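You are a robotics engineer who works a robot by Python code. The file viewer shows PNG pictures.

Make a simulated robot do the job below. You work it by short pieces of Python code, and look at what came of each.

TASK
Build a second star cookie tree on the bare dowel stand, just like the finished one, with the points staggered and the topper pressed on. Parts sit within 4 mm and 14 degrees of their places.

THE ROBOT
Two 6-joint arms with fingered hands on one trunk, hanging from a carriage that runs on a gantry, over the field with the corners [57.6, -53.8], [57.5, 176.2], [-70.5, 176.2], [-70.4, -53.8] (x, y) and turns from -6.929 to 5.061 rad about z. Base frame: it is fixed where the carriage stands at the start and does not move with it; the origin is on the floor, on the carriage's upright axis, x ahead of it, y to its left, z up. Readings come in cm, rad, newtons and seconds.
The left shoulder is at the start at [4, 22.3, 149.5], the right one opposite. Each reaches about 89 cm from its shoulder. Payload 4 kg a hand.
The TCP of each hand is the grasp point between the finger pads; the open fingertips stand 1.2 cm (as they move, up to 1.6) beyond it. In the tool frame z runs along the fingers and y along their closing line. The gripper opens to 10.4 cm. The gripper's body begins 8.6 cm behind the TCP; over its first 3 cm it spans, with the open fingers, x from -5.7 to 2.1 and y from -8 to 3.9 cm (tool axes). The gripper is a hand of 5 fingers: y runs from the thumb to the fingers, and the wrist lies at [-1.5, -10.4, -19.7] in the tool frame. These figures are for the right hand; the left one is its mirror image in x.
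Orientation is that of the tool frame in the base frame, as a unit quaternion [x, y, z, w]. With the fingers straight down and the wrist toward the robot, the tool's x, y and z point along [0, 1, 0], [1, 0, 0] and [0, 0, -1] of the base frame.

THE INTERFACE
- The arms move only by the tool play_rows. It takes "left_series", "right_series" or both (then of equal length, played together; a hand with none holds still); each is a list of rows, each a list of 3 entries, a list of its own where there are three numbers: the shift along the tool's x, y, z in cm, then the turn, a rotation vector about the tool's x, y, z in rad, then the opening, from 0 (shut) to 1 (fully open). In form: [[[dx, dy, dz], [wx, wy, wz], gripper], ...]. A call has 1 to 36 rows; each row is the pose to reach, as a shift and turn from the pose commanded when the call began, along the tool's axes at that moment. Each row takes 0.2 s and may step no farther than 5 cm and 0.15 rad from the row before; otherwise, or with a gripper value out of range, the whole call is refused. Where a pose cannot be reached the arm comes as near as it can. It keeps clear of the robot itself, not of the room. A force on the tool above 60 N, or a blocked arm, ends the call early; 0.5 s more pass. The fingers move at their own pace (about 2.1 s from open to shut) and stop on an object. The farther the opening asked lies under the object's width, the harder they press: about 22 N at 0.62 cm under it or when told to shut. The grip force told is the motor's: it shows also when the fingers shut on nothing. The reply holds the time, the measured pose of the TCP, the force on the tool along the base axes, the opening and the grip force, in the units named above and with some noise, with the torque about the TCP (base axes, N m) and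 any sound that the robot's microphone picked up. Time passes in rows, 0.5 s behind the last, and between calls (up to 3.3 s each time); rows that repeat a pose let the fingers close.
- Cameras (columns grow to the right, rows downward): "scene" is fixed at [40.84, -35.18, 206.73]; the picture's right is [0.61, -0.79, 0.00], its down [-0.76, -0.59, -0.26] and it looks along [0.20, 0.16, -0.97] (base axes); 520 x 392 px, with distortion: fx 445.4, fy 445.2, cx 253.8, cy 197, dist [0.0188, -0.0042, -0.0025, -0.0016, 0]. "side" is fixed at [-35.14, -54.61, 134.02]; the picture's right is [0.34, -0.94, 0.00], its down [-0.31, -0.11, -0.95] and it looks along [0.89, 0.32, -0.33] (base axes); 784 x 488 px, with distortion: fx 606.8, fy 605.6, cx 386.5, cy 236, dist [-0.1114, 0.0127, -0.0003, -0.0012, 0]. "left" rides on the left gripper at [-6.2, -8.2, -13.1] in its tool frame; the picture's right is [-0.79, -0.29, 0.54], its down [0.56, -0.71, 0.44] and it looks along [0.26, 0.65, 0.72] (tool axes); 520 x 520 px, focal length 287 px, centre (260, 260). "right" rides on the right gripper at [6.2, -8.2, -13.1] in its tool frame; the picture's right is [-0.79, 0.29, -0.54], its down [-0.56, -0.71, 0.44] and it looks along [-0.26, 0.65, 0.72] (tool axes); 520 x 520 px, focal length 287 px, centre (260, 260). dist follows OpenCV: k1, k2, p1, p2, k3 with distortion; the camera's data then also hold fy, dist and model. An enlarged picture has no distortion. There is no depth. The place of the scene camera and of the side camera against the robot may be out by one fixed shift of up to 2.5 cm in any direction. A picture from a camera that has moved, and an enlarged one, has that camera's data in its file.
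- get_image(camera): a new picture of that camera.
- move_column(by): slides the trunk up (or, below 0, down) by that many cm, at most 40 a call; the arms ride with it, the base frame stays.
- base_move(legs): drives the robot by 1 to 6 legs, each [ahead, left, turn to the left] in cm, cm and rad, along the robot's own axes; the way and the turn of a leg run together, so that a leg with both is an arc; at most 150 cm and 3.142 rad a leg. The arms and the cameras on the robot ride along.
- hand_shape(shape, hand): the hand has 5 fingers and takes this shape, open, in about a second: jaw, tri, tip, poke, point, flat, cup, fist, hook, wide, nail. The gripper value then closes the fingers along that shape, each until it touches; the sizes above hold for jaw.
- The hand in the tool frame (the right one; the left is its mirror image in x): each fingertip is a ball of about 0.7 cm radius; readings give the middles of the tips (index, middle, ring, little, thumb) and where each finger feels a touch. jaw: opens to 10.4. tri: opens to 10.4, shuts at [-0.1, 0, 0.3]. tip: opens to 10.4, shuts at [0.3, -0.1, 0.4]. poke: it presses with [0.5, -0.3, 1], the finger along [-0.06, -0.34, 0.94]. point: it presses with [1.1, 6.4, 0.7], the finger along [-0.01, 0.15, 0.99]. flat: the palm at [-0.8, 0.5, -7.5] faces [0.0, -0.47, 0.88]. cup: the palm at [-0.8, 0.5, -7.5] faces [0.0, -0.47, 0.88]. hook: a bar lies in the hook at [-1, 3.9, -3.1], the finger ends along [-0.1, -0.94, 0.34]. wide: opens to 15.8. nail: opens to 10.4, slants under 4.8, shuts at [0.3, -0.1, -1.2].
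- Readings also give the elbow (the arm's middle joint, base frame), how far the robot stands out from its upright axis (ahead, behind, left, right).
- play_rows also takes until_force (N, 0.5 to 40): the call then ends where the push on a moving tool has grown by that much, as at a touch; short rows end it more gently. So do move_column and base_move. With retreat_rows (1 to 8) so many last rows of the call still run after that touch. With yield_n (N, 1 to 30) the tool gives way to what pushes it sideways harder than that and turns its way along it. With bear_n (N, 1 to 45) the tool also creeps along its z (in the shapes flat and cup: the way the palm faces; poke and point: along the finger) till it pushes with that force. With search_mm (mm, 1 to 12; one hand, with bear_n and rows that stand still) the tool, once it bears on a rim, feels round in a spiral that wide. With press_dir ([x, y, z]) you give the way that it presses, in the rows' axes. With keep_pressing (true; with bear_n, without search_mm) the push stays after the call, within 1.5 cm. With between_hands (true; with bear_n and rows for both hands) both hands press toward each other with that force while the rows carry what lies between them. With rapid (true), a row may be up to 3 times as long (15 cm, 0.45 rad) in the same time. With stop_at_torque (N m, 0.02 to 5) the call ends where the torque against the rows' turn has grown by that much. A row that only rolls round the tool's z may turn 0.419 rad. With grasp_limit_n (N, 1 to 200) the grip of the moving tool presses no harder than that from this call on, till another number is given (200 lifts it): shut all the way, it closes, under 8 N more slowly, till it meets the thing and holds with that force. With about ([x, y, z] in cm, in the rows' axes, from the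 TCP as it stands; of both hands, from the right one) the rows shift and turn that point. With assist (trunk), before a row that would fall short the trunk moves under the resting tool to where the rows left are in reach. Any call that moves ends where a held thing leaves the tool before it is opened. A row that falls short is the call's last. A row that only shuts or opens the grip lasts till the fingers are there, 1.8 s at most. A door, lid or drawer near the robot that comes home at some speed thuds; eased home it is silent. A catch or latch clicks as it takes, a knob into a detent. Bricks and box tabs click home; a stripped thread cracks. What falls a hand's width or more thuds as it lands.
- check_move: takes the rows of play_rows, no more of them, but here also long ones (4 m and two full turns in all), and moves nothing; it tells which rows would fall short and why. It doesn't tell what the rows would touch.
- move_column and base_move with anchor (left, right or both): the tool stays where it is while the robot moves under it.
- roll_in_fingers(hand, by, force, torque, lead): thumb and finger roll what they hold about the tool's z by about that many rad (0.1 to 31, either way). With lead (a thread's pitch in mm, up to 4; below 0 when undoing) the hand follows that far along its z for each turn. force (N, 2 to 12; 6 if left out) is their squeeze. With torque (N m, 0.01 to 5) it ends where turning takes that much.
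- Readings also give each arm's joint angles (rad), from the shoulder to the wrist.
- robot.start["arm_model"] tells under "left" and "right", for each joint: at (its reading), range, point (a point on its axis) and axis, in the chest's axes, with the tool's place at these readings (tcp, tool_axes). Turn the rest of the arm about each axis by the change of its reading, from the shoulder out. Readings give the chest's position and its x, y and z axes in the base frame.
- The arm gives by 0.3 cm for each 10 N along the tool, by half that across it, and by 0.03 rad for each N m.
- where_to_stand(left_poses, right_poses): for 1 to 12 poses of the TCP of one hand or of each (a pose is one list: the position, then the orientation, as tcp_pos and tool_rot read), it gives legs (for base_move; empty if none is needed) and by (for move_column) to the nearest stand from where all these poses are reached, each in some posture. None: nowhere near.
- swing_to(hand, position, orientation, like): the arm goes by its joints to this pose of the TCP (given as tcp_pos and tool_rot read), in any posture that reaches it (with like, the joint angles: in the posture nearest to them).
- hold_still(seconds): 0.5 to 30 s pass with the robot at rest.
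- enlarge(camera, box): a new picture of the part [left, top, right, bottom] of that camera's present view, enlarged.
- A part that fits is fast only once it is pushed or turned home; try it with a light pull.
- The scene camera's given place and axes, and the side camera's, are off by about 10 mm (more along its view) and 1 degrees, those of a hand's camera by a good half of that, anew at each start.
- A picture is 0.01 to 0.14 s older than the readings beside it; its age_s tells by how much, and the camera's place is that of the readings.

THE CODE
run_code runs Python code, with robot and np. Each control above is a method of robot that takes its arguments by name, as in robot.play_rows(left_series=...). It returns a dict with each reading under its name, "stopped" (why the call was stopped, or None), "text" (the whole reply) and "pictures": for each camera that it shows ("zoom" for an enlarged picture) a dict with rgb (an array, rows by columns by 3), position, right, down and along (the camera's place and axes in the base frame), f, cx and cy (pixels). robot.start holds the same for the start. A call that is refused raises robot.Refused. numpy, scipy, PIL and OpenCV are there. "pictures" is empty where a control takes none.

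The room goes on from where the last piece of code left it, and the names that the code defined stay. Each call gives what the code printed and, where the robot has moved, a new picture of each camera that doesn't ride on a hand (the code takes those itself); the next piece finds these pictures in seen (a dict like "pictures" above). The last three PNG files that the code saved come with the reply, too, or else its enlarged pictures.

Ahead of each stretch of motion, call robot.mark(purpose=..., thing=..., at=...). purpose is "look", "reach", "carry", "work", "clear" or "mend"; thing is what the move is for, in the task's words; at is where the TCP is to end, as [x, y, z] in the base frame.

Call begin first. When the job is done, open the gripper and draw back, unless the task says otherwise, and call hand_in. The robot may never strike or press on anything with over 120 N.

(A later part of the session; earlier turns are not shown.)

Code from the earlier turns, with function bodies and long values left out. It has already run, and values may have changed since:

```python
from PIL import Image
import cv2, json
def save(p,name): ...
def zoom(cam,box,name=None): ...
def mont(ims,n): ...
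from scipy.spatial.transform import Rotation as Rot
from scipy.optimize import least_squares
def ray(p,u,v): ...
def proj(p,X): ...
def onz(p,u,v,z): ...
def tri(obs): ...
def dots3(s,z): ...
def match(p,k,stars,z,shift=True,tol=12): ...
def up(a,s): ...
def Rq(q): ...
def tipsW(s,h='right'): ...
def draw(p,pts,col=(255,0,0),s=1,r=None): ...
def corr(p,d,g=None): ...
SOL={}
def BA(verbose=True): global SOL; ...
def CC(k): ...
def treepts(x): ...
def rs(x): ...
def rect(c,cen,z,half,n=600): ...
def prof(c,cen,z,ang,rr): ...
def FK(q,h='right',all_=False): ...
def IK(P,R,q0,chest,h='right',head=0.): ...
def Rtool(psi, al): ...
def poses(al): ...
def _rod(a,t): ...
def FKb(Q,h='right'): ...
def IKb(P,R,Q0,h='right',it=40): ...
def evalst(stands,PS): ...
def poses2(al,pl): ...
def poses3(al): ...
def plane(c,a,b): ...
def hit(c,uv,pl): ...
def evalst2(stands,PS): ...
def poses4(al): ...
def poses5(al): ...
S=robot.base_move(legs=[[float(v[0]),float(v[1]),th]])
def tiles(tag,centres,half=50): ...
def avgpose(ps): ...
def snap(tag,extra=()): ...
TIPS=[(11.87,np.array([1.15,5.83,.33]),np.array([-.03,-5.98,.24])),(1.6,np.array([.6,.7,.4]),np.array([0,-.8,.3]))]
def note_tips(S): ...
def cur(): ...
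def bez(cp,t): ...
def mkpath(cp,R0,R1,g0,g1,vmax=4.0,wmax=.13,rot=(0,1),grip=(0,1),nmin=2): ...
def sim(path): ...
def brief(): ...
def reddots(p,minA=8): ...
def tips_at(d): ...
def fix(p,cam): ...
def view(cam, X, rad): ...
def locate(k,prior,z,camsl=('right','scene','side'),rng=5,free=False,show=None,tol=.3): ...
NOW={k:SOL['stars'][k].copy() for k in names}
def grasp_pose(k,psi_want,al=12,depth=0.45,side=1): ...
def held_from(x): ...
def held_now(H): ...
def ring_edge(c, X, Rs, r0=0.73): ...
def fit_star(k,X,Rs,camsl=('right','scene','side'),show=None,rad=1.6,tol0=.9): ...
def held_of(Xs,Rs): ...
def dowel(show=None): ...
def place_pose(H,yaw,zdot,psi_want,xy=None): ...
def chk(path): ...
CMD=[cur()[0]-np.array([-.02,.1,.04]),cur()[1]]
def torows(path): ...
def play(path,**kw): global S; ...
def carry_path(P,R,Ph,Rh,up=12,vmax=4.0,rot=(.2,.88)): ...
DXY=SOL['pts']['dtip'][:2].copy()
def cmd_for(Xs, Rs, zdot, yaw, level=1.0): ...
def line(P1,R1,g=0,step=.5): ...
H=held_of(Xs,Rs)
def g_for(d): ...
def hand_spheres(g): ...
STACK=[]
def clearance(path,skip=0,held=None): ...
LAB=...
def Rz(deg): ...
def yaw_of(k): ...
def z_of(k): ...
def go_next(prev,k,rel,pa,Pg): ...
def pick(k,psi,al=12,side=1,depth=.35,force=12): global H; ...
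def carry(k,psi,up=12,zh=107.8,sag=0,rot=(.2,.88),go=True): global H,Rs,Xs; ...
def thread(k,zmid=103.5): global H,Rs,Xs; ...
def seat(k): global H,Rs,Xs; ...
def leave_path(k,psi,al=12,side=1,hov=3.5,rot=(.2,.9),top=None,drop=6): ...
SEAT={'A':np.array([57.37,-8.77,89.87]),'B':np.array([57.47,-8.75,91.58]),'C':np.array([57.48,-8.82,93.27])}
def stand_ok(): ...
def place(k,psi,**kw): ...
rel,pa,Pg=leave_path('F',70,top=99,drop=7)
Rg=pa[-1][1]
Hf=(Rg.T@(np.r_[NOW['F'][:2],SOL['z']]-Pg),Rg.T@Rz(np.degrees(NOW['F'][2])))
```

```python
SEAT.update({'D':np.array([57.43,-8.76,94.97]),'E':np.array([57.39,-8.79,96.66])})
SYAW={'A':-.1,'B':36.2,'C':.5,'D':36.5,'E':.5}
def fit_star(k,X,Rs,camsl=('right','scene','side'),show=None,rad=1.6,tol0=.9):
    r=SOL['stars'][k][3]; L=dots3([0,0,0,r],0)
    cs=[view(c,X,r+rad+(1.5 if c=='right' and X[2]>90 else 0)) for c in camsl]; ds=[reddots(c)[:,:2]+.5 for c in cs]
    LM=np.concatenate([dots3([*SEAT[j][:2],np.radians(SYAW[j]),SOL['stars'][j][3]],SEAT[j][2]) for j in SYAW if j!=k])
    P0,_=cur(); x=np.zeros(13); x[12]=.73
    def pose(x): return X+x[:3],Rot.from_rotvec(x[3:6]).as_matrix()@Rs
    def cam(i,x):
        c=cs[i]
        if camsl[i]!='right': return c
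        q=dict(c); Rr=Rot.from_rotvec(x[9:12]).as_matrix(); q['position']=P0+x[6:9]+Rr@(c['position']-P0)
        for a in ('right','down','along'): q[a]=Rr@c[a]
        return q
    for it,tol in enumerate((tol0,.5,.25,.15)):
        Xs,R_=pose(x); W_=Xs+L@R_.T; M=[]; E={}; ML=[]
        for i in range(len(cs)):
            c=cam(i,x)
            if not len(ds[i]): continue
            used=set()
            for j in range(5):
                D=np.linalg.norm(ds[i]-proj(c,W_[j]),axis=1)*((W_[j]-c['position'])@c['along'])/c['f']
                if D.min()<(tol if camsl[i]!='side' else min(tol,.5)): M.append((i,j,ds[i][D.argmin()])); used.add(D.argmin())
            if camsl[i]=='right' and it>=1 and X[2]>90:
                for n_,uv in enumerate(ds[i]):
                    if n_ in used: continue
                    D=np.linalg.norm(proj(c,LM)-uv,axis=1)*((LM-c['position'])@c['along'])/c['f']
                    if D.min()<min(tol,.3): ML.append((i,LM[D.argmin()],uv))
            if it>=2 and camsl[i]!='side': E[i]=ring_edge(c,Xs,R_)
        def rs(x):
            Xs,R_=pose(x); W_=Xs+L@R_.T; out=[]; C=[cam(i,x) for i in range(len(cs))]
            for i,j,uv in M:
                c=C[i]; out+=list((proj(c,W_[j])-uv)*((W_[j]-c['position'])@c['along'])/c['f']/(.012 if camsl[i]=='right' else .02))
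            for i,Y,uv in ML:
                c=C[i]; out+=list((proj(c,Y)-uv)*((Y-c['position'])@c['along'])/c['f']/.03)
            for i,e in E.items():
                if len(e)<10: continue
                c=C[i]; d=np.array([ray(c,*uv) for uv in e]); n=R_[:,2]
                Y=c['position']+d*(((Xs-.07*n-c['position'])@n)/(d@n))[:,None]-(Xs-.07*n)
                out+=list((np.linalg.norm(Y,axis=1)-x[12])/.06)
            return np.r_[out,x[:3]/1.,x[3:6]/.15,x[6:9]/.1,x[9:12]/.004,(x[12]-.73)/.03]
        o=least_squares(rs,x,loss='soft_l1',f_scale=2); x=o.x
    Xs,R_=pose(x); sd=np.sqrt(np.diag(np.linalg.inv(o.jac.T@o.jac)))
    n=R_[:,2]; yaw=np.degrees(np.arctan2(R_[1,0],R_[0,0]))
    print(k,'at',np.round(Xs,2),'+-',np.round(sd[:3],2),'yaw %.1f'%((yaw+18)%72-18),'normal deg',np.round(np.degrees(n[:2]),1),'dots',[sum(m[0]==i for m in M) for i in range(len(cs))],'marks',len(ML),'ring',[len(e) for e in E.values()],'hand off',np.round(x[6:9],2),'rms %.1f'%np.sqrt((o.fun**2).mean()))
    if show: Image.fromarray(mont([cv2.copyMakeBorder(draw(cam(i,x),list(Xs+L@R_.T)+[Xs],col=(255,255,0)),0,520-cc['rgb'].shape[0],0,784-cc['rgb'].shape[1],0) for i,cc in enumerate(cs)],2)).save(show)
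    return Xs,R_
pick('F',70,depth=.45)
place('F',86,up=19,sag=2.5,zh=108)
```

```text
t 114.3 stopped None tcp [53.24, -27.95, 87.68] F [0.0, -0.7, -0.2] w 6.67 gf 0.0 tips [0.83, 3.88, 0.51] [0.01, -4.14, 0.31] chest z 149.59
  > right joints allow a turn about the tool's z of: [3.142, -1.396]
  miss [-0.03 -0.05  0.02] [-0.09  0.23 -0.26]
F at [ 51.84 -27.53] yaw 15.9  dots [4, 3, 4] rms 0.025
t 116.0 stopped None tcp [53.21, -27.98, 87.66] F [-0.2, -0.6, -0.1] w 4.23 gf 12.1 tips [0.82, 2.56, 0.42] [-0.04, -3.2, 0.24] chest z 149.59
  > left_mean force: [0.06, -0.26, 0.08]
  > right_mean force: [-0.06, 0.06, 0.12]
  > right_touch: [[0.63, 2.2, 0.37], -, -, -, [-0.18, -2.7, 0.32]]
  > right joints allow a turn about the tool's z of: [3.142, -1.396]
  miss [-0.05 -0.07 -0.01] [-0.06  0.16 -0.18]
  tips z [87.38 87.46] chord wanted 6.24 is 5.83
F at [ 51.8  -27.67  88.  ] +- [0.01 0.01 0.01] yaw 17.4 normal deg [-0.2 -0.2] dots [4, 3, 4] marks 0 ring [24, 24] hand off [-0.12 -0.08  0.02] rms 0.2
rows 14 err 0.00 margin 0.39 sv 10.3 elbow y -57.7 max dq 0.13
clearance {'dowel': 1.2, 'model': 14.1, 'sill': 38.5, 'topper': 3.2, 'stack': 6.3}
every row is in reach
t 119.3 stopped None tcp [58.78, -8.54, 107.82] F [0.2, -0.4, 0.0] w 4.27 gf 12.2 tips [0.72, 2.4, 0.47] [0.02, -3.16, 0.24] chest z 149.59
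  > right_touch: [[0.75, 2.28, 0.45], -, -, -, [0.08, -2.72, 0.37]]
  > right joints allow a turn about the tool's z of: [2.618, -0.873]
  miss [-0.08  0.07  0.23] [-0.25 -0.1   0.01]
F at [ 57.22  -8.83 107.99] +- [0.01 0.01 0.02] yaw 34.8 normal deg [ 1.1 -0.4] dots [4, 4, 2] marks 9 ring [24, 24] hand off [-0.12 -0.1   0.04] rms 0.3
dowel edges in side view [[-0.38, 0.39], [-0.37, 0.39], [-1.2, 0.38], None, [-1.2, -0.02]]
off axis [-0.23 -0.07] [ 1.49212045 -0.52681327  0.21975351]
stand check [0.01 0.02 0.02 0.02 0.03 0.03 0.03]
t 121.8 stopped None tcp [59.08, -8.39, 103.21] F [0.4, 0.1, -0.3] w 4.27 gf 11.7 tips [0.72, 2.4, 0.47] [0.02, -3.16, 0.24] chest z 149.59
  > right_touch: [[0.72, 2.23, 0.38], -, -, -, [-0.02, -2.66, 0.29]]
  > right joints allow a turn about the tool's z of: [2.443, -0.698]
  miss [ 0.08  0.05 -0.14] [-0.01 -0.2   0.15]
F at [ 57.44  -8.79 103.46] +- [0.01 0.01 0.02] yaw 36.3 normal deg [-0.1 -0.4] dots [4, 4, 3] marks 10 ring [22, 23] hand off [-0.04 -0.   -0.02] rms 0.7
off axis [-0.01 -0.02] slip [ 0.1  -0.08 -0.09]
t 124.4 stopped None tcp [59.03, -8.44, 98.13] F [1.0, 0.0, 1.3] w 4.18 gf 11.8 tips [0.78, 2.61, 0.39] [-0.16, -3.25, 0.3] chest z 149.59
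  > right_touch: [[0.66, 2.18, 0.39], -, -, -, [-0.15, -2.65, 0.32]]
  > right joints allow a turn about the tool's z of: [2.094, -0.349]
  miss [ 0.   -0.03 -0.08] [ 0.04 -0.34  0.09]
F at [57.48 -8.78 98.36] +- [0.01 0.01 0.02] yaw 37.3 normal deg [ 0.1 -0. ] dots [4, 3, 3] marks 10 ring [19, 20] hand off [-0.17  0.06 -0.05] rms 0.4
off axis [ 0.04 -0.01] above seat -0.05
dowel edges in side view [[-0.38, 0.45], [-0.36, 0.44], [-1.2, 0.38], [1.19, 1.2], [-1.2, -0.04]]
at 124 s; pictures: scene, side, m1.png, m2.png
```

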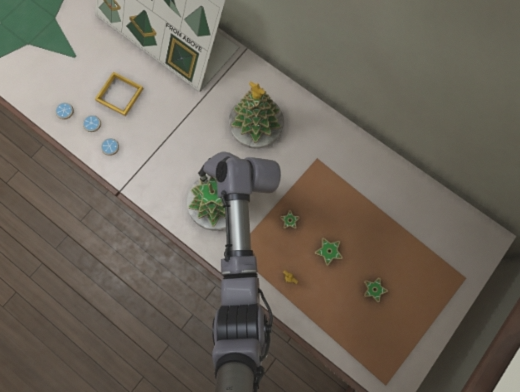

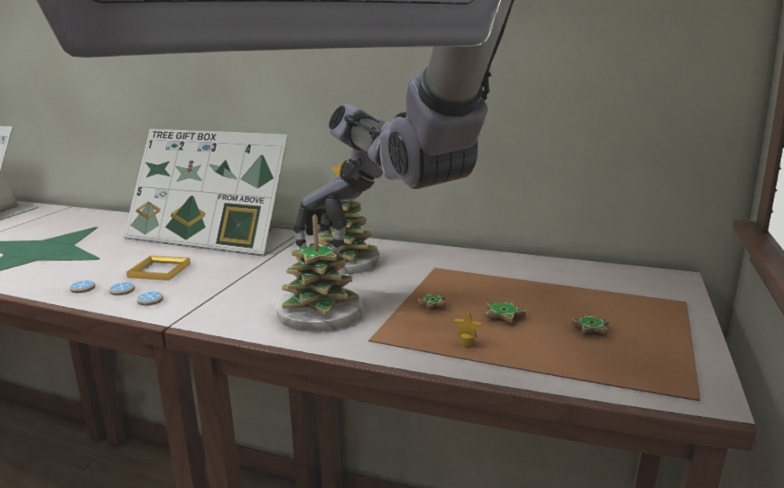

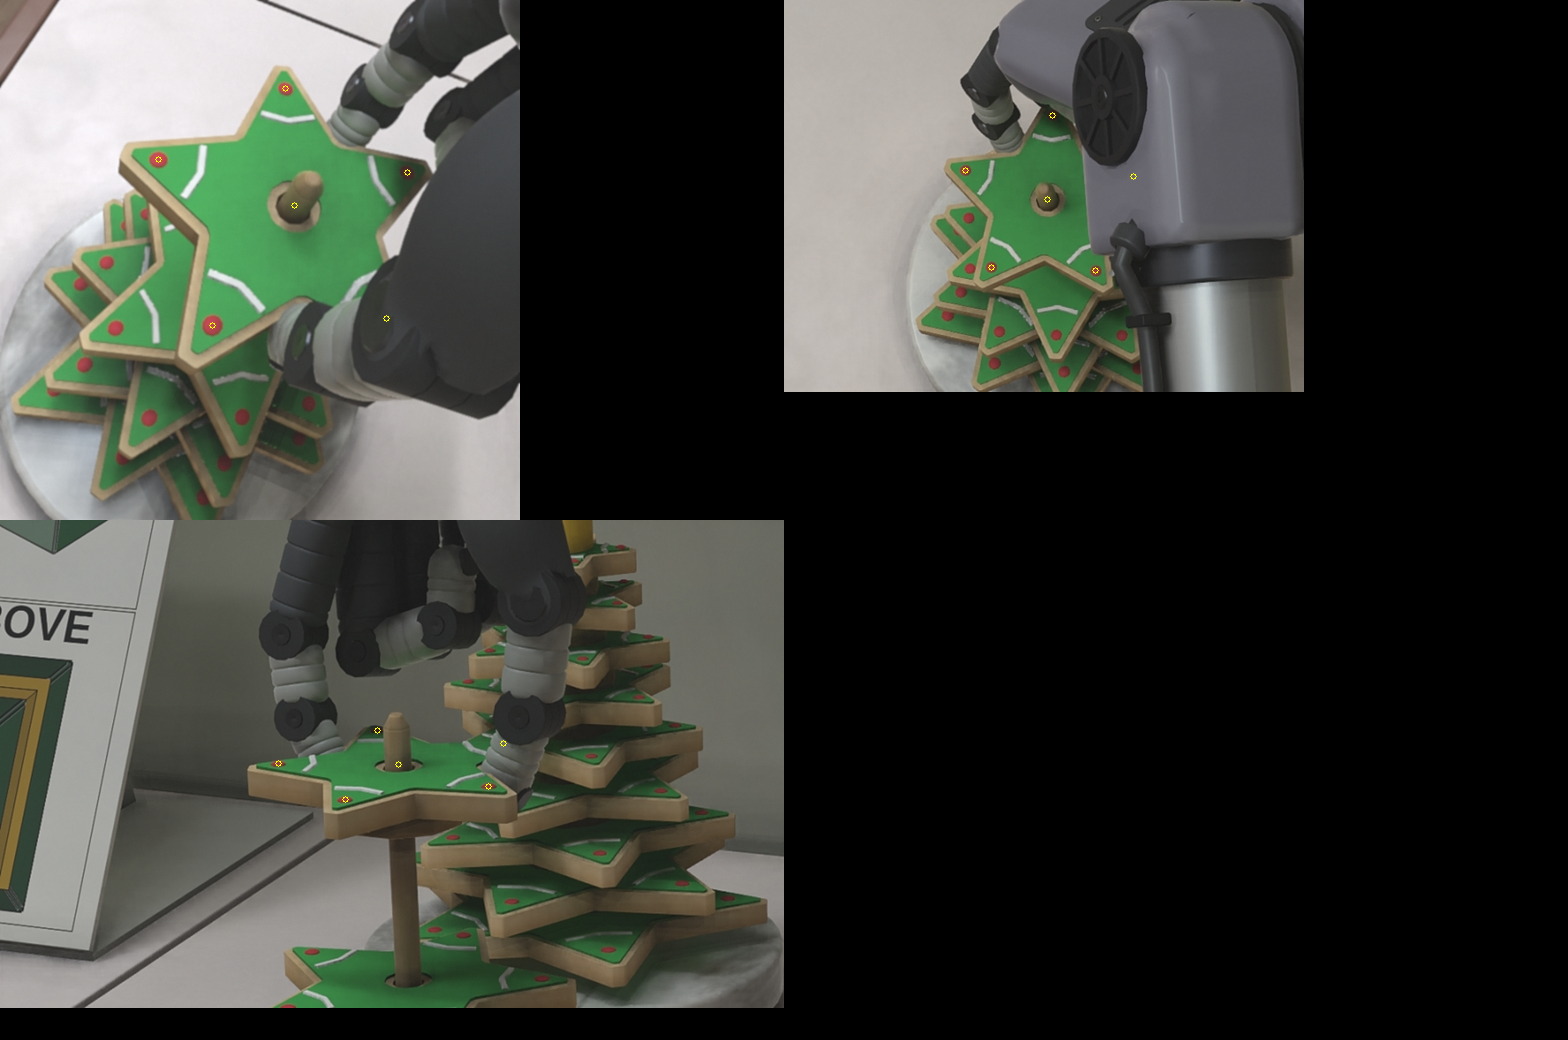

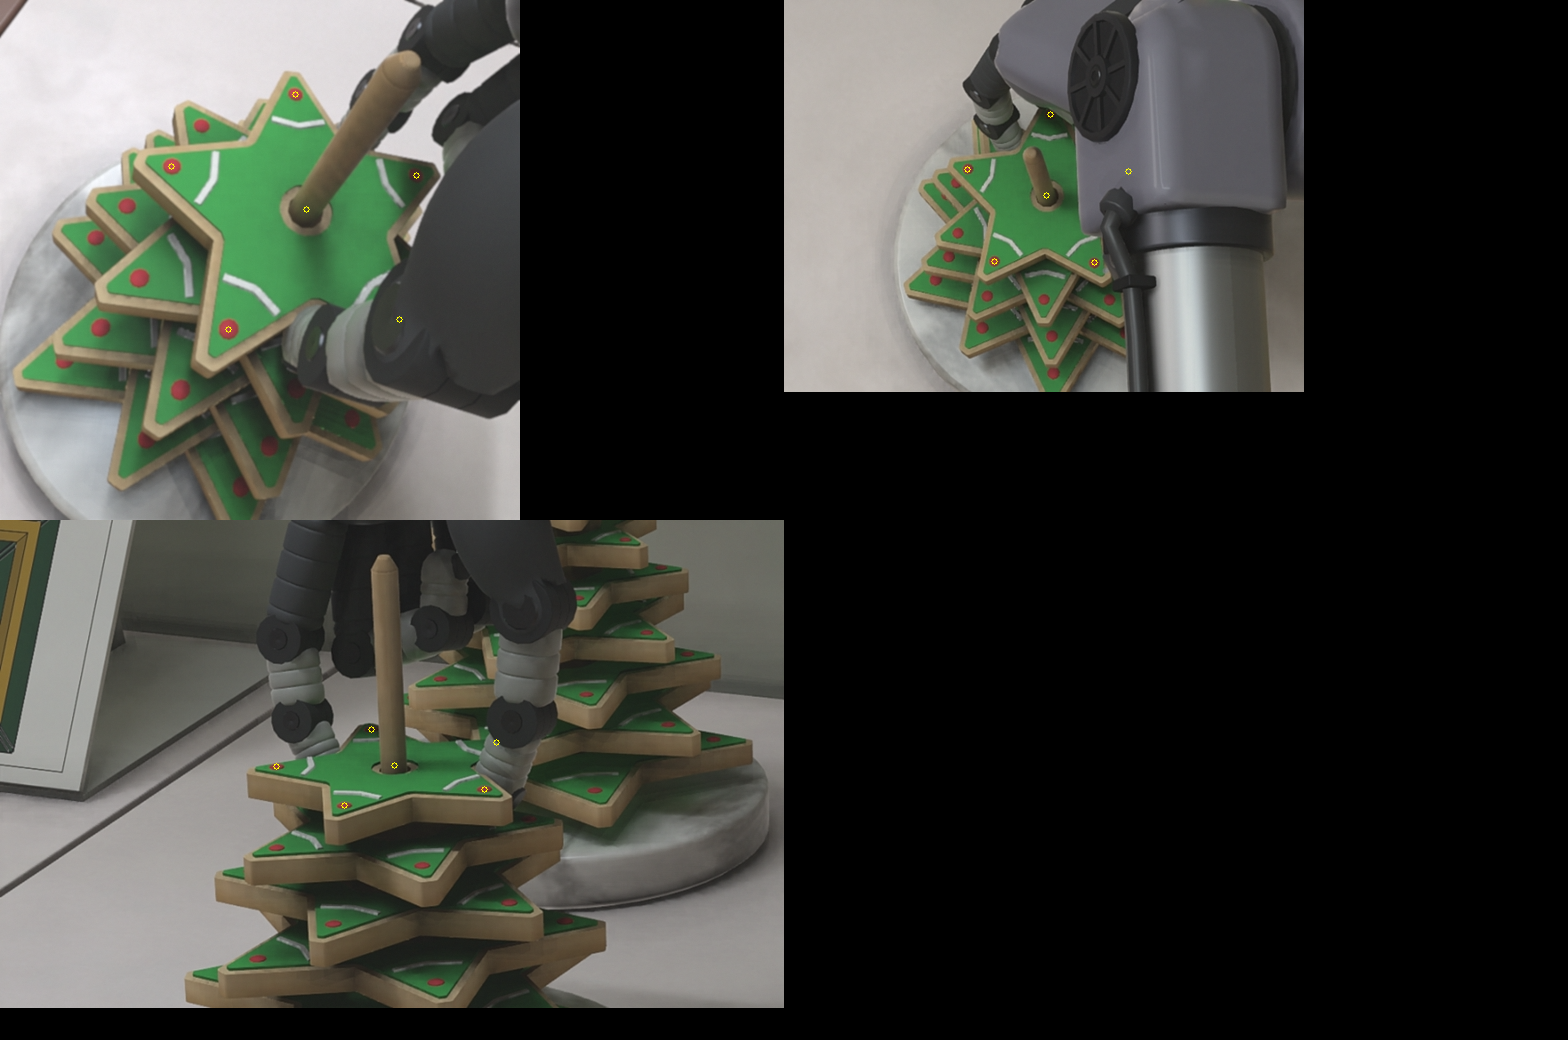

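```python
PITCH=1.70
def go_next(prev,k,rel,pa,Pg):
    robot.mark(purpose='clear',thing=LAB[prev],at=np.round(pa[1][0],1).tolist())
    play(rel)
    robot.mark(purpose='reach',thing=LAB[k],at=np.round(Pg,1).tolist())
    play(pa); note_tips(S)
    X,R_=fit_star(prev,np.r_[DXY,z_of(prev)],Rz(yaw_of(prev)),camsl=('scene','side'))
    SEAT[prev]=X; SYAW[prev]=np.degrees(np.arctan2(R_[1,0],R_[0,0]))
    if k in NOW:
        x=locate(k,NOW[k],SOL['z'],show='m1.png'); print('   moved by',np.round(x[:2]-NOW[k][:2],2)); NOW[k][:3]=x[:3]
def leave_path(k,psi,al=12,side=1,hov=3.5,rot=(.2,.9),top=None,drop=6,out=5):
    Pg,Rg,ch,psi=grasp_pose(k,psi,al=al,side=side,depth=.45); P,R=CMD; f=np.array(S['right_fingertips'])
    g0=g_for(np.linalg.norm(f[0]-f[4])+1.8); g1=g_for(ch+1.7); Pa=Pg+[0,0,hov]
    away=-R[:,0]*[1,1,0]; away/=np.linalg.norm(away); top=max(P[2]+4,97) if top is None else top
    cp=[P,P+[0,0,4],P+[0,0,5]+out*away,np.r_[.5*(P+Pa)[:2],top]+(out-5)*away*.5,Pa+[0,0,drop],Pa]
    return [(P,R,g0)],mkpath(cp,R,Rg,g0,g1,vmax=4.3,rot=rot,grip=(.3,.8)),Pg
STACK.append('F')
rel,pa,Pg=leave_path('G',45,top=101,drop=6,out=12); Rg=pa[-1][1]; dn=[(Pg+[0,0,h],Rg,pa[-1][2]) for h in (2,1,0)]
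sim(pa+dn); clearance(pa+dn,skip=2); print(chk(pa+dn)); print(np.round([p[0] for p in pa],1)[:6])
```

```text
rows 17 err 0.00 margin 0.56 sv 5.8 elbow y -64.3 max dq 0.12
clearance {'dowel': 4.0, 'model': 10.0, 'sill': 24.5, 'topper': 8.3, 'stack': 1.9}
every row is in reach
[[ 59.4  -8.5  99.3]
 [ 60.9  -9.1 100.5]
 [ 62.8 -10.8 101.3]
 [ 64.6 -13.5 101.5]
 [ 65.8 -16.9 101.4]
 [ 66.6 -20.8 100.9]]
at 124 s; pictures: scene, side
```

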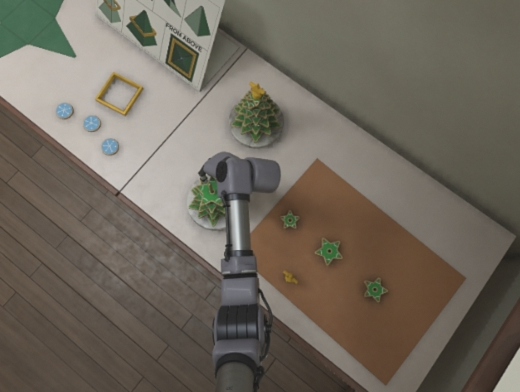

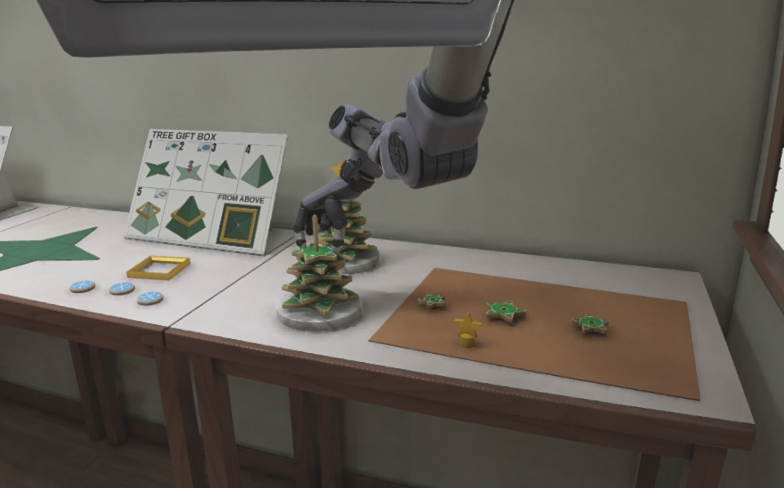

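```python
go_next('F','G',rel,pa,Pg)
```

```text
t 126.1 stopped None tcp [59.01, -8.45, 98.13] F [0.6, 0.0, -0.5] w 6.47 gf 0.1 tips [0.97, 3.8, 0.34] [0.03, -4.0, 0.31] chest z 149.59
  > left_mean force: [0.17, -0.15, -0.39]
  > right_mean force: [-0.16, 0.09, 0.31]
  > right joints allow a turn about the tool's z of: [2.094, -0.349]
  miss [-0.02 -0.04 -0.06] [ 0.03 -0.24  0.06]
t 129.4 stopped None tcp [67.02, -42.54, 90.95] F [0.9, 0.1, -0.3] w 6.05 gf 0.1 tips [0.88, 3.62, 0.4] [-0.02, -3.84, 0.28] chest z 149.59
  > right joints allow a turn about the tool's z of: [2.443, -0.873]
  miss [ 0.04 -0.   -0.21] [0.05 0.26 0.16]
F at [57.48 -8.77 98.36] +- [0.01 0.01 0.01] yaw 37.2 normal deg [ 0. -0.] dots [5, 5] marks 0 ring [20] hand off [0. 0. 0.] rms 0.2
G at [ 65.86 -41.83] yaw -9.0  dots [4, 4, 5] rms 0.045
   moved by [ 0.03 -0.11]
at 129 s; pictures: scene, side, m1.png
```

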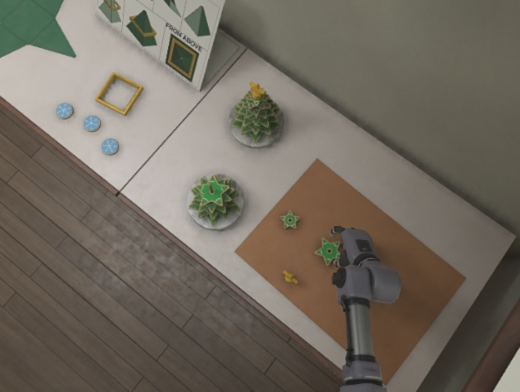

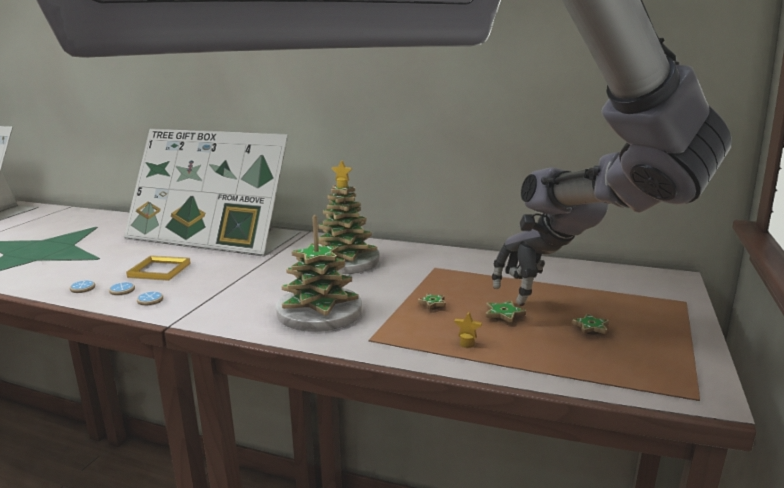

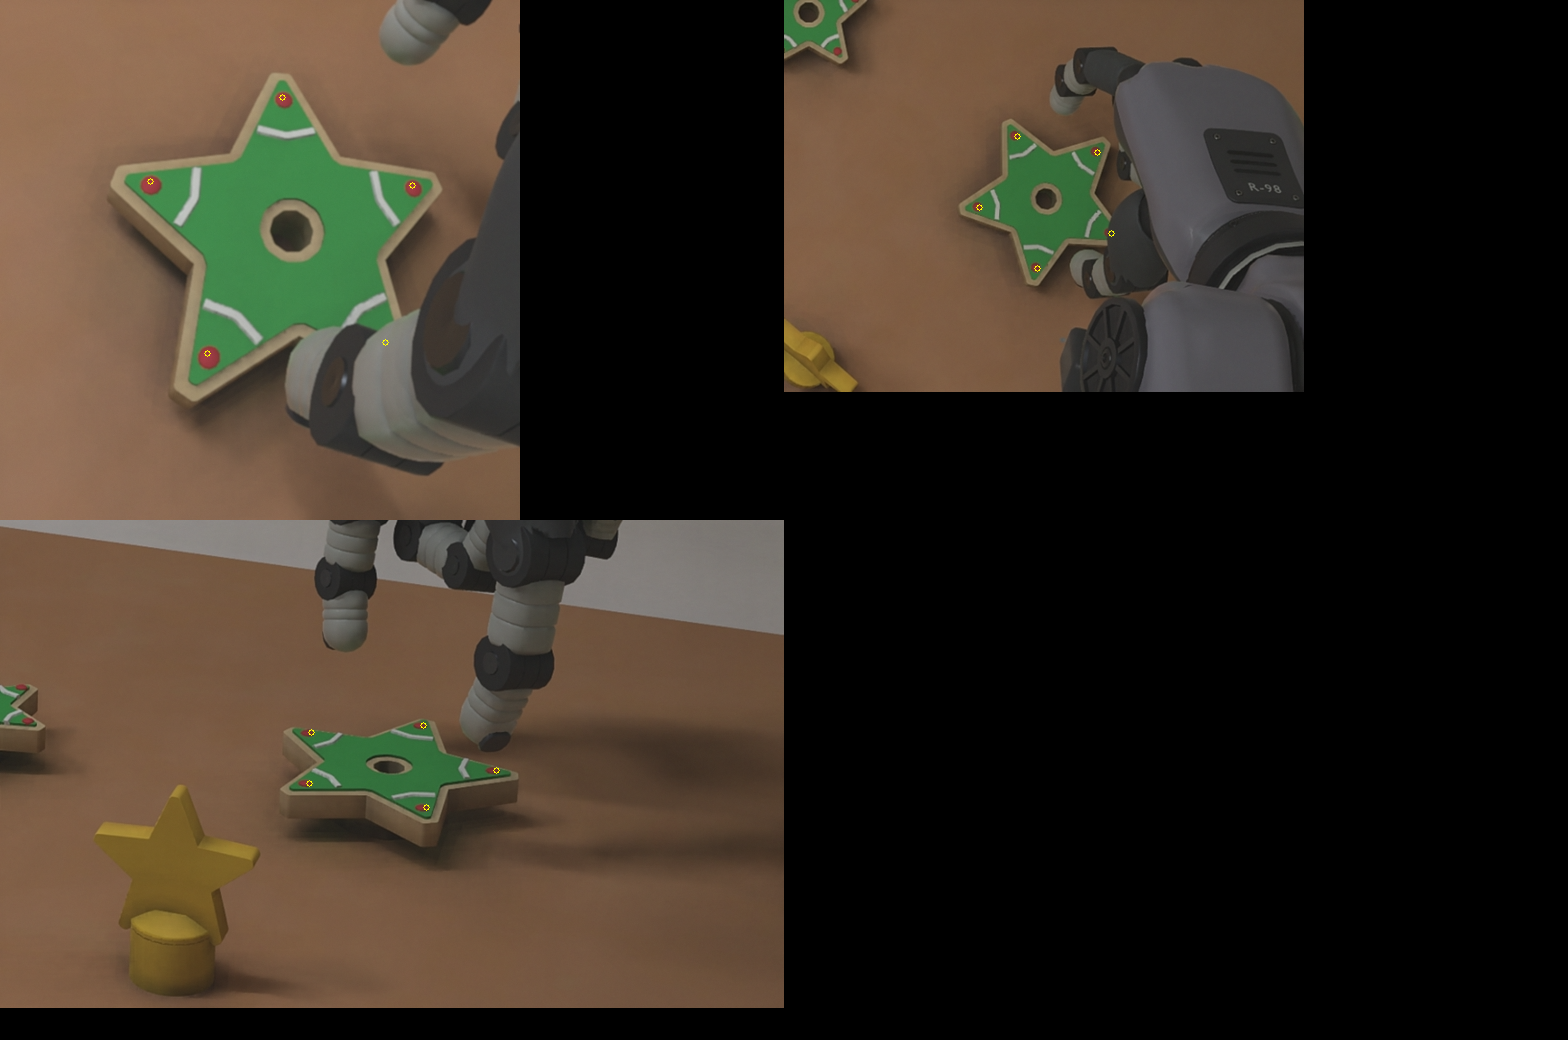

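```python
def pick(k,psi,al=12,side=1,depth=.45,force=12):
    global H
    Pg,Rg,ch,psi=grasp_pose(k,psi,al=al,side=side,depth=depth); g=g_for(ch+1.7)
    robot.mark(purpose='reach',thing=LAB[k],at=np.round(Pg,1).tolist())
    pa=mkpath([CMD[0],np.r_[Pg[:2],CMD[0][2]-1],Pg],CMD[1],Rg,g,g,vmax=1.0); play(pa,until_force=6)
    assert not S['stopped']
    x=locate(k,NOW[k],SOL['z']); assert np.linalg.norm(x[:2]-NOW[k][:2])<.35
    play([(*CMD,0)],grasp_limit_n=force); note_tips(S); print('  tips z',np.round(tipsW(S)[[0,4],2],2),'chord wanted %.2f is %.2f'%(ch,TIPS[-1][0]))
    Xs,Rs=fit_star(k,np.r_[NOW[k][:2],SOL['z']],Rz(np.degrees(NOW[k][2])),show='m0.png'); H=held_of(Xs,Rs)
    assert S['right_grasp_force']>.6*force and -.75<TIPS[-1][0]-ch<.3 and np.linalg.norm(Rs[:2,2])<.06
pick('G',45)
place('G',50,up=16,sag=2,zh=108)
```

```text
t 131.3 stopped None tcp [67.12, -42.47, 87.58] F [0.0, 0.5, 0.3] w 6.05 gf 0.1 tips [0.88, 3.62, 0.4] [-0.02, -3.84, 0.28] chest z 149.59
  > right joints allow a turn about the tool's z of: [2.269, -0.524]
  miss [ 0.11  0.18 -0.08] [0.05 0.26 0.18]
G at [ 65.85 -41.81] yaw -9.1  dots [4, 4, 4] rms 0.035
t 133.0 stopped None tcp [67.1, -42.49, 87.57] F [0.0, 0.6, -0.2] w 3.63 gf 12.3 tips [0.81, 2.37, 0.37] [-0.05, -2.92, 0.29] chest z 149.59
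  > left_mean force: [0.03, -0.11, 0.04]
  > right_mean force: [-0.02, 0.04, 0.26]
  > right_touch: [[0.56, 1.93, 0.41], -, -, -, [-0.06, -2.39, 0.3]]
  > right joints allow a turn about the tool's z of: [2.269, -0.524]
  miss [ 0.06  0.12 -0.07] [-0.02  0.34  0.04]
  tips z [87.36 87.3 ] chord wanted 5.65 is 5.36
G at [ 65.87 -41.81  88.01] +- [0.01 0.01 0.01] yaw -7.5 normal deg [-0.4 -0. ] dots [4, 4, 4] marks 0 ring [24, 24] hand off [-0.04  0.13  0.03] rms 0.2
rows 17 err 0.00 margin 0.47 sv 6.1 elbow y -66.3 max dq 0.13
clearance {'dowel': 1.2, 'model': 16.3, 'sill': 25.0, 'topper': 6.1, 'stack': 7.8}
every row is in reach
t 137.1 stopped None tcp [58.73, -9.47, 107.53] F [-0.9, 0.3, -0.5] w 3.54 gf 11.9 tips [0.81, 2.37, 0.37] [-0.03, -2.85, 0.33] chest z 149.59
  > right_touch: [[0.77, 1.87, 0.39], -, -, -, [-0.09, -2.41, 0.33]]
  > right joints allow a turn about the tool's z of: [2.443, -1.745]
  miss [-0.01 -0.21  0.02] [-0.08 -0.18 -0.02]
G at [ 57.38  -8.79 107.78] +- [0.01 0.01 0.03] yaw -1.5 normal deg [ 0.7 -0.7] dots [4, 2, 1] marks 15 ring [24, 17] hand off [-0.09 -0.1   0.09] rms 0.5
dowel edges in side view [[-0.37, 0.38], [-0.37, 0.4], [-1.2, 0.38], [1.17, 1.2], [-1.2, -0.03]]
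off axis [-0.07 -0.02] [ 1.44609893 -0.50137943  0.11640425]
stand check [0.01 0.02 0.02 0.02 0.03 0.03 0.03]
t 139.7 stopped None tcp [58.84, -9.25, 103.24] F [-0.4, 0.5, 0.1] w 3.56 gf 12.2 tips [0.81, 2.37, 0.37] [-0.03, -2.85, 0.33] chest z 149.59
  > right_touch: [[0.72, 1.99, 0.43], -, -, -, [-0.02, -2.43, 0.31]]
  > right joints allow a turn about the tool's z of: [2.269, -1.571]
  miss [ 0.02  0.16 -0.04] [0.04 0.03 0.13]
G at [ 57.46  -8.71 103.56] +- [0.01 0.01 0.02] yaw 0.3 normal deg [-0.  0.] dots [4, 2, 2] marks 15 ring [23, 16] hand off [ 0.02 -0.05 -0.01] rms 0.8
off axis [0.01 0.06] slip [-0.04 -0.08 -0.11]
t 141.7 stopped None tcp [58.88, -9.36, 99.6] F [-0.9, -0.7, 0.9] w 3.56 gf 12.0 tips [0.81, 2.37, 0.37] [-0.03, -2.85, 0.33] chest z 149.59
  > right_touch: [[0.66, 1.9, 0.42], -, -, -, [0.03, -2.41, 0.3]]
  > right joints allow a turn about the tool's z of: [2.094, -1.396]
  miss [ 0.07  0.07 -0.12] [-0.01  0.01  0.06]
G at [ 57.48  -8.73 100.07] +- [0.01 0.01 0.02] yaw 0.3 normal deg [0. 0.] dots [4, 2, 3] marks 14 ring [20, 15] hand off [-0.05  0.03  0.02] rms 0.5
off axis [0.04 0.03] above seat -0.00
dowel edges in side view [[-0.38, 0.45], [-0.37, 0.39], [-0.61, 0.64], None, [-1.2, 0.0]]
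at 142 s; pictures: scene, side, m0.png, m1.png, m2.png
```

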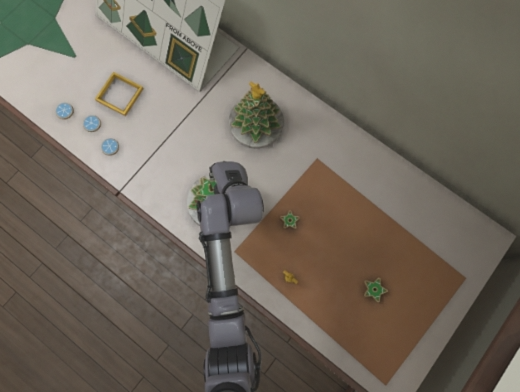

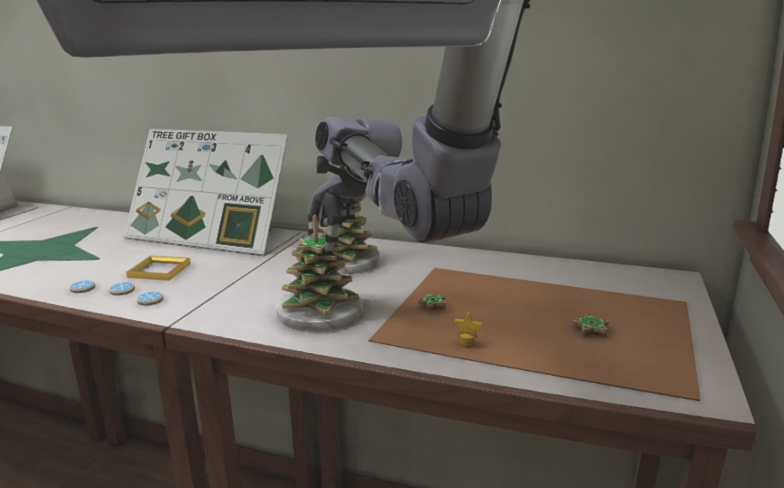

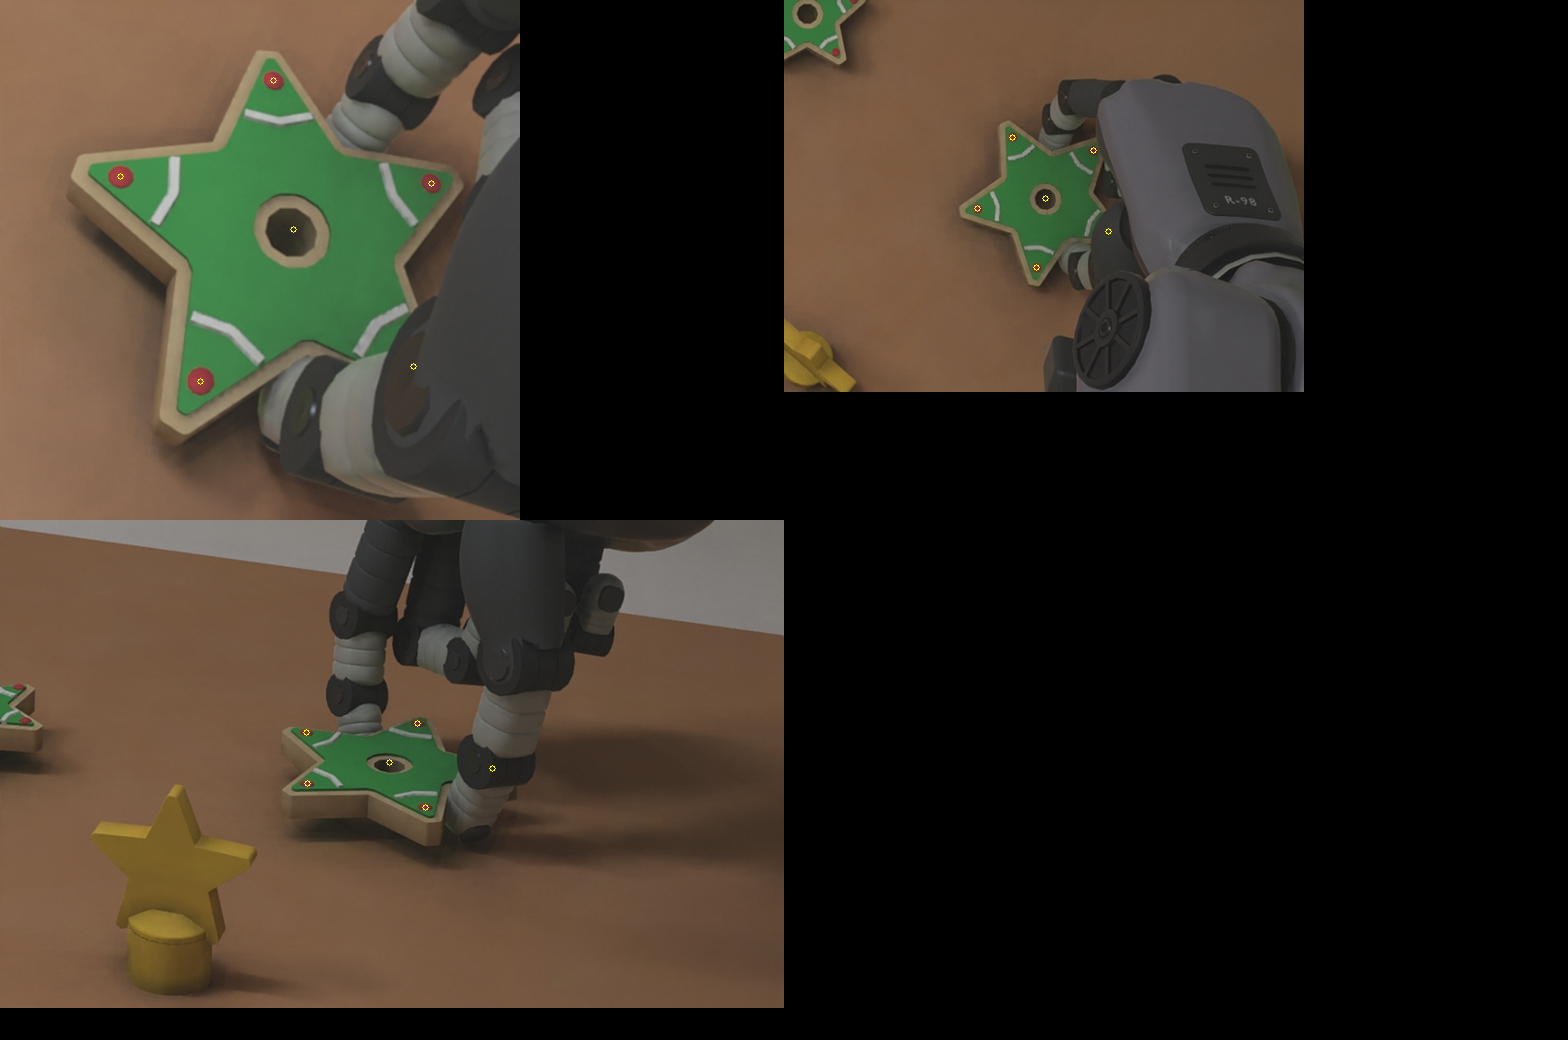

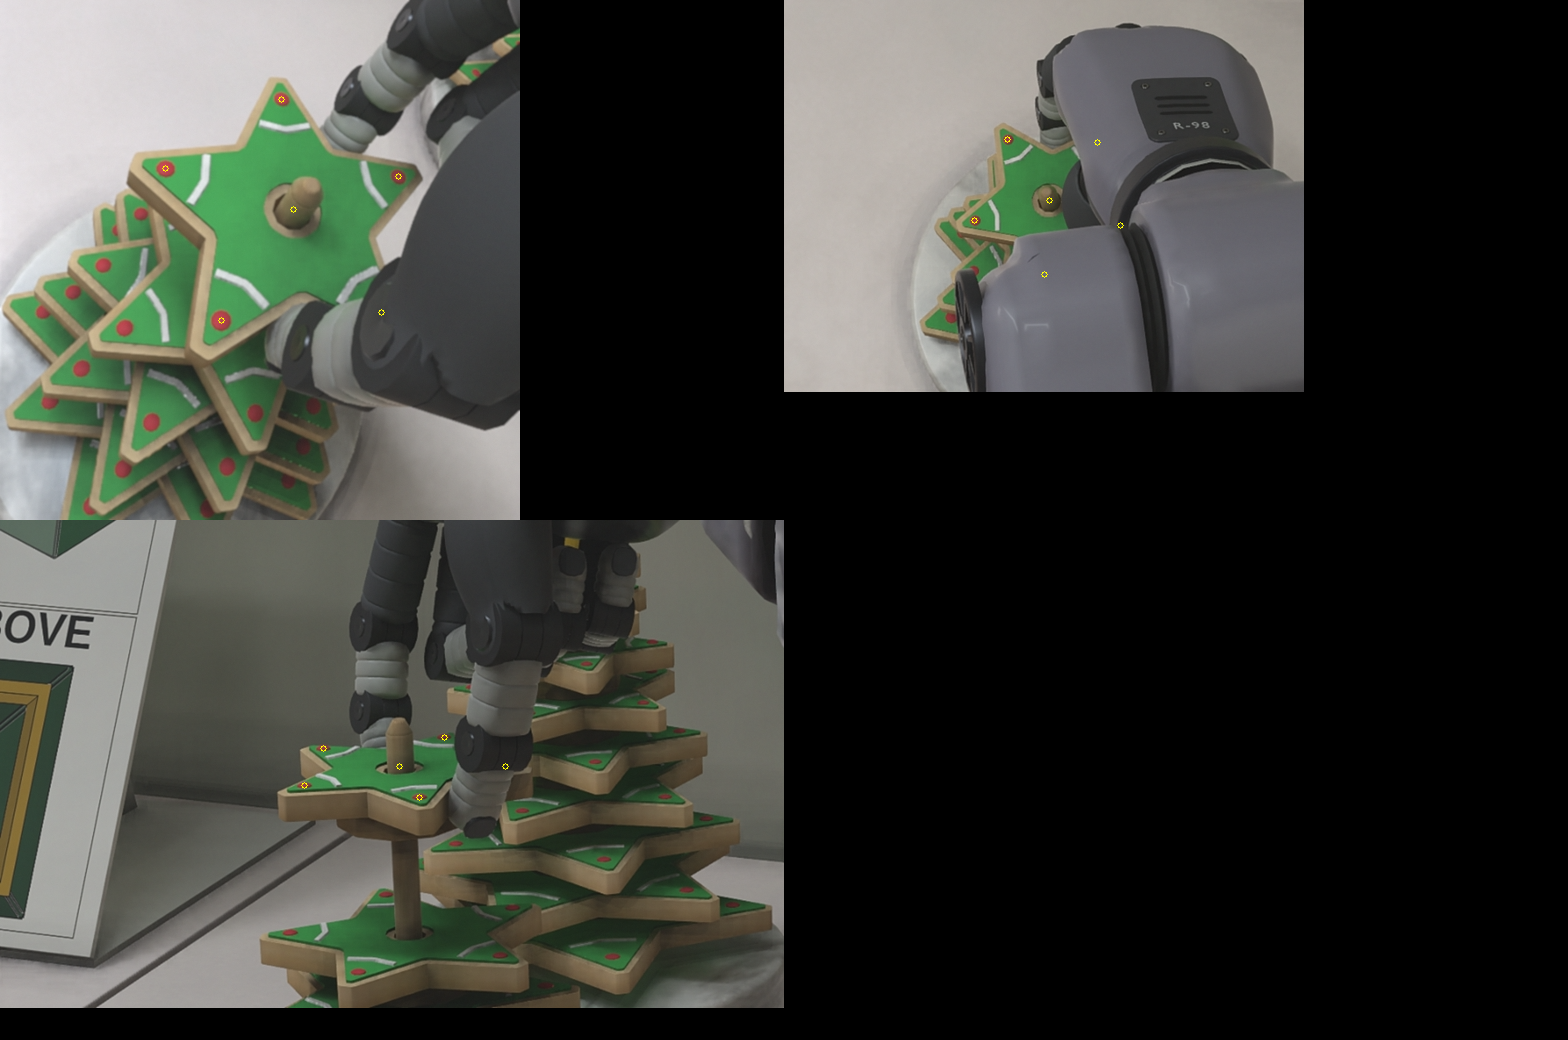

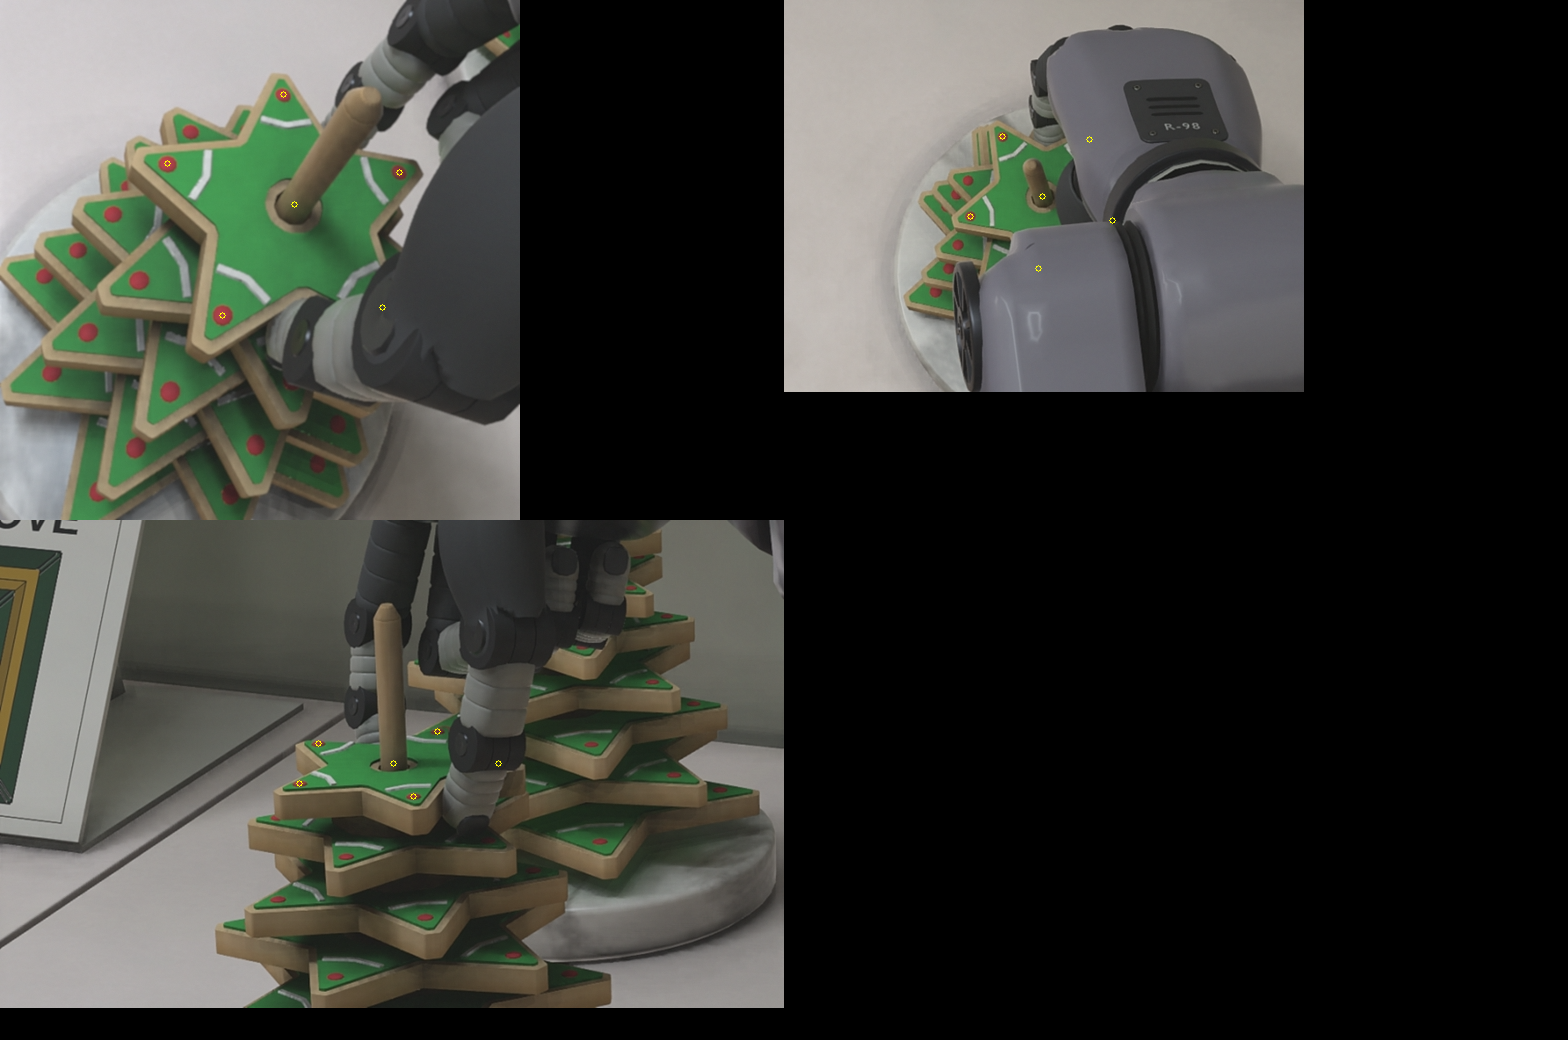

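```python
STACK.append('G')
rel,pa,Pg=leave_path('H',-4,top=101,drop=6,out=8,rot=(.15,.8)); Rg=pa[-1][1]; dn=[(Pg+[0,0,h],Rg,pa[-1][2]) for h in (2,1,0)]
sim(pa+dn); clearance(pa+dn,skip=2); t=chk(pa+dn); print(t)
Hf=(Rg.T@(np.r_[NOW['H'][:2],SOL['z']]-Pg),Rg.T@Rz(np.degrees(NOW['H'][2])))
Ph,Rh=place_pose(Hf,36.16,108,14,DXY); Pe,Re=place_pose(Hf,36.16,z_of('H'),14,DXY)
pb=carry_path(Pg,Rg,Ph,Rh,up=12); sim(pa+dn+pb); print(chk([pa[-1]]+pb+[(Pe,Re,0)]))
```

```text
rows 21 err 0.00 margin 0.47 sv 5.8 elbow y -72.5 max dq 0.20
clearance {'dowel': 3.6, 'model': 15.5, 'sill': 16.2, 'topper': 7.8, 'stack': 1.6}
every row is in reach
rows 42 err 0.00 margin 0.25 sv 5.8 elbow y -72.7 max dq 0.20
every row is in reach
at 142 s; pictures: scene, side
```

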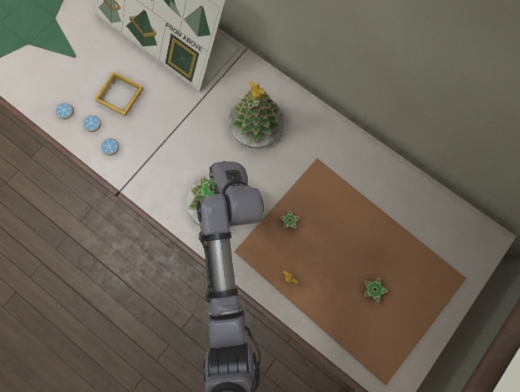

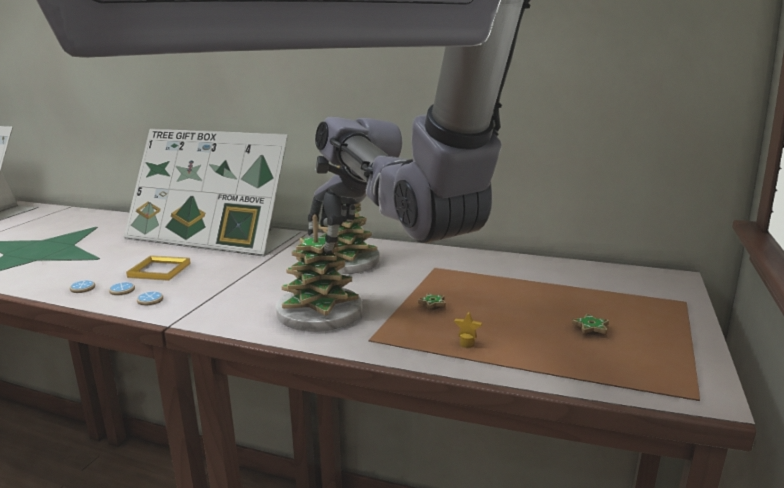

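```python
go_next('G','H',rel,pa,Pg)
```

```text
t 143.4 stopped None tcp [58.88, -9.36, 99.56] F [0.6, 0.0, 0.6] w 5.94 gf 0.0 tips [0.94, 3.52, 0.45] [-0.01, -3.73, 0.35] chest z 149.59
  > left_mean force: [-0.02, 0.13, 0.07]
  > right_mean force: [0.11, -0.08, 0.46]
  > right joints allow a turn about the tool's z of: [2.094, -1.396]
  miss [ 0.05  0.05 -0.13] [-0.    0.01  0.04]
t 147.5 stopped None tcp [65.05, -58.34, 91.16] F [-0.6, -0.5, 0.1] w 5.49 gf 0.0 tips [0.86, 3.31, 0.4] [0.05, -3.51, 0.27] chest z 149.59
  > right joints allow a turn about the tool's z of: [2.269, -0.349]
  miss [-0.08  0.14  0.  ] [ 0.28 -0.12  0.01]
G at [ 57.49  -8.74 100.06] +- [0.01 0.01 0.01] yaw 0.2 normal deg [-0.  -0.1] dots [5, 3] marks 0 ring [21] hand off [0. 0. 0.] rms 0.4
H at [ 65.05 -57.12] yaw 14.1  dots [5, 4, 5] rms 0.027
   moved by [0.03 0.05]
at 147 s; pictures: scene, side, m1.png
```

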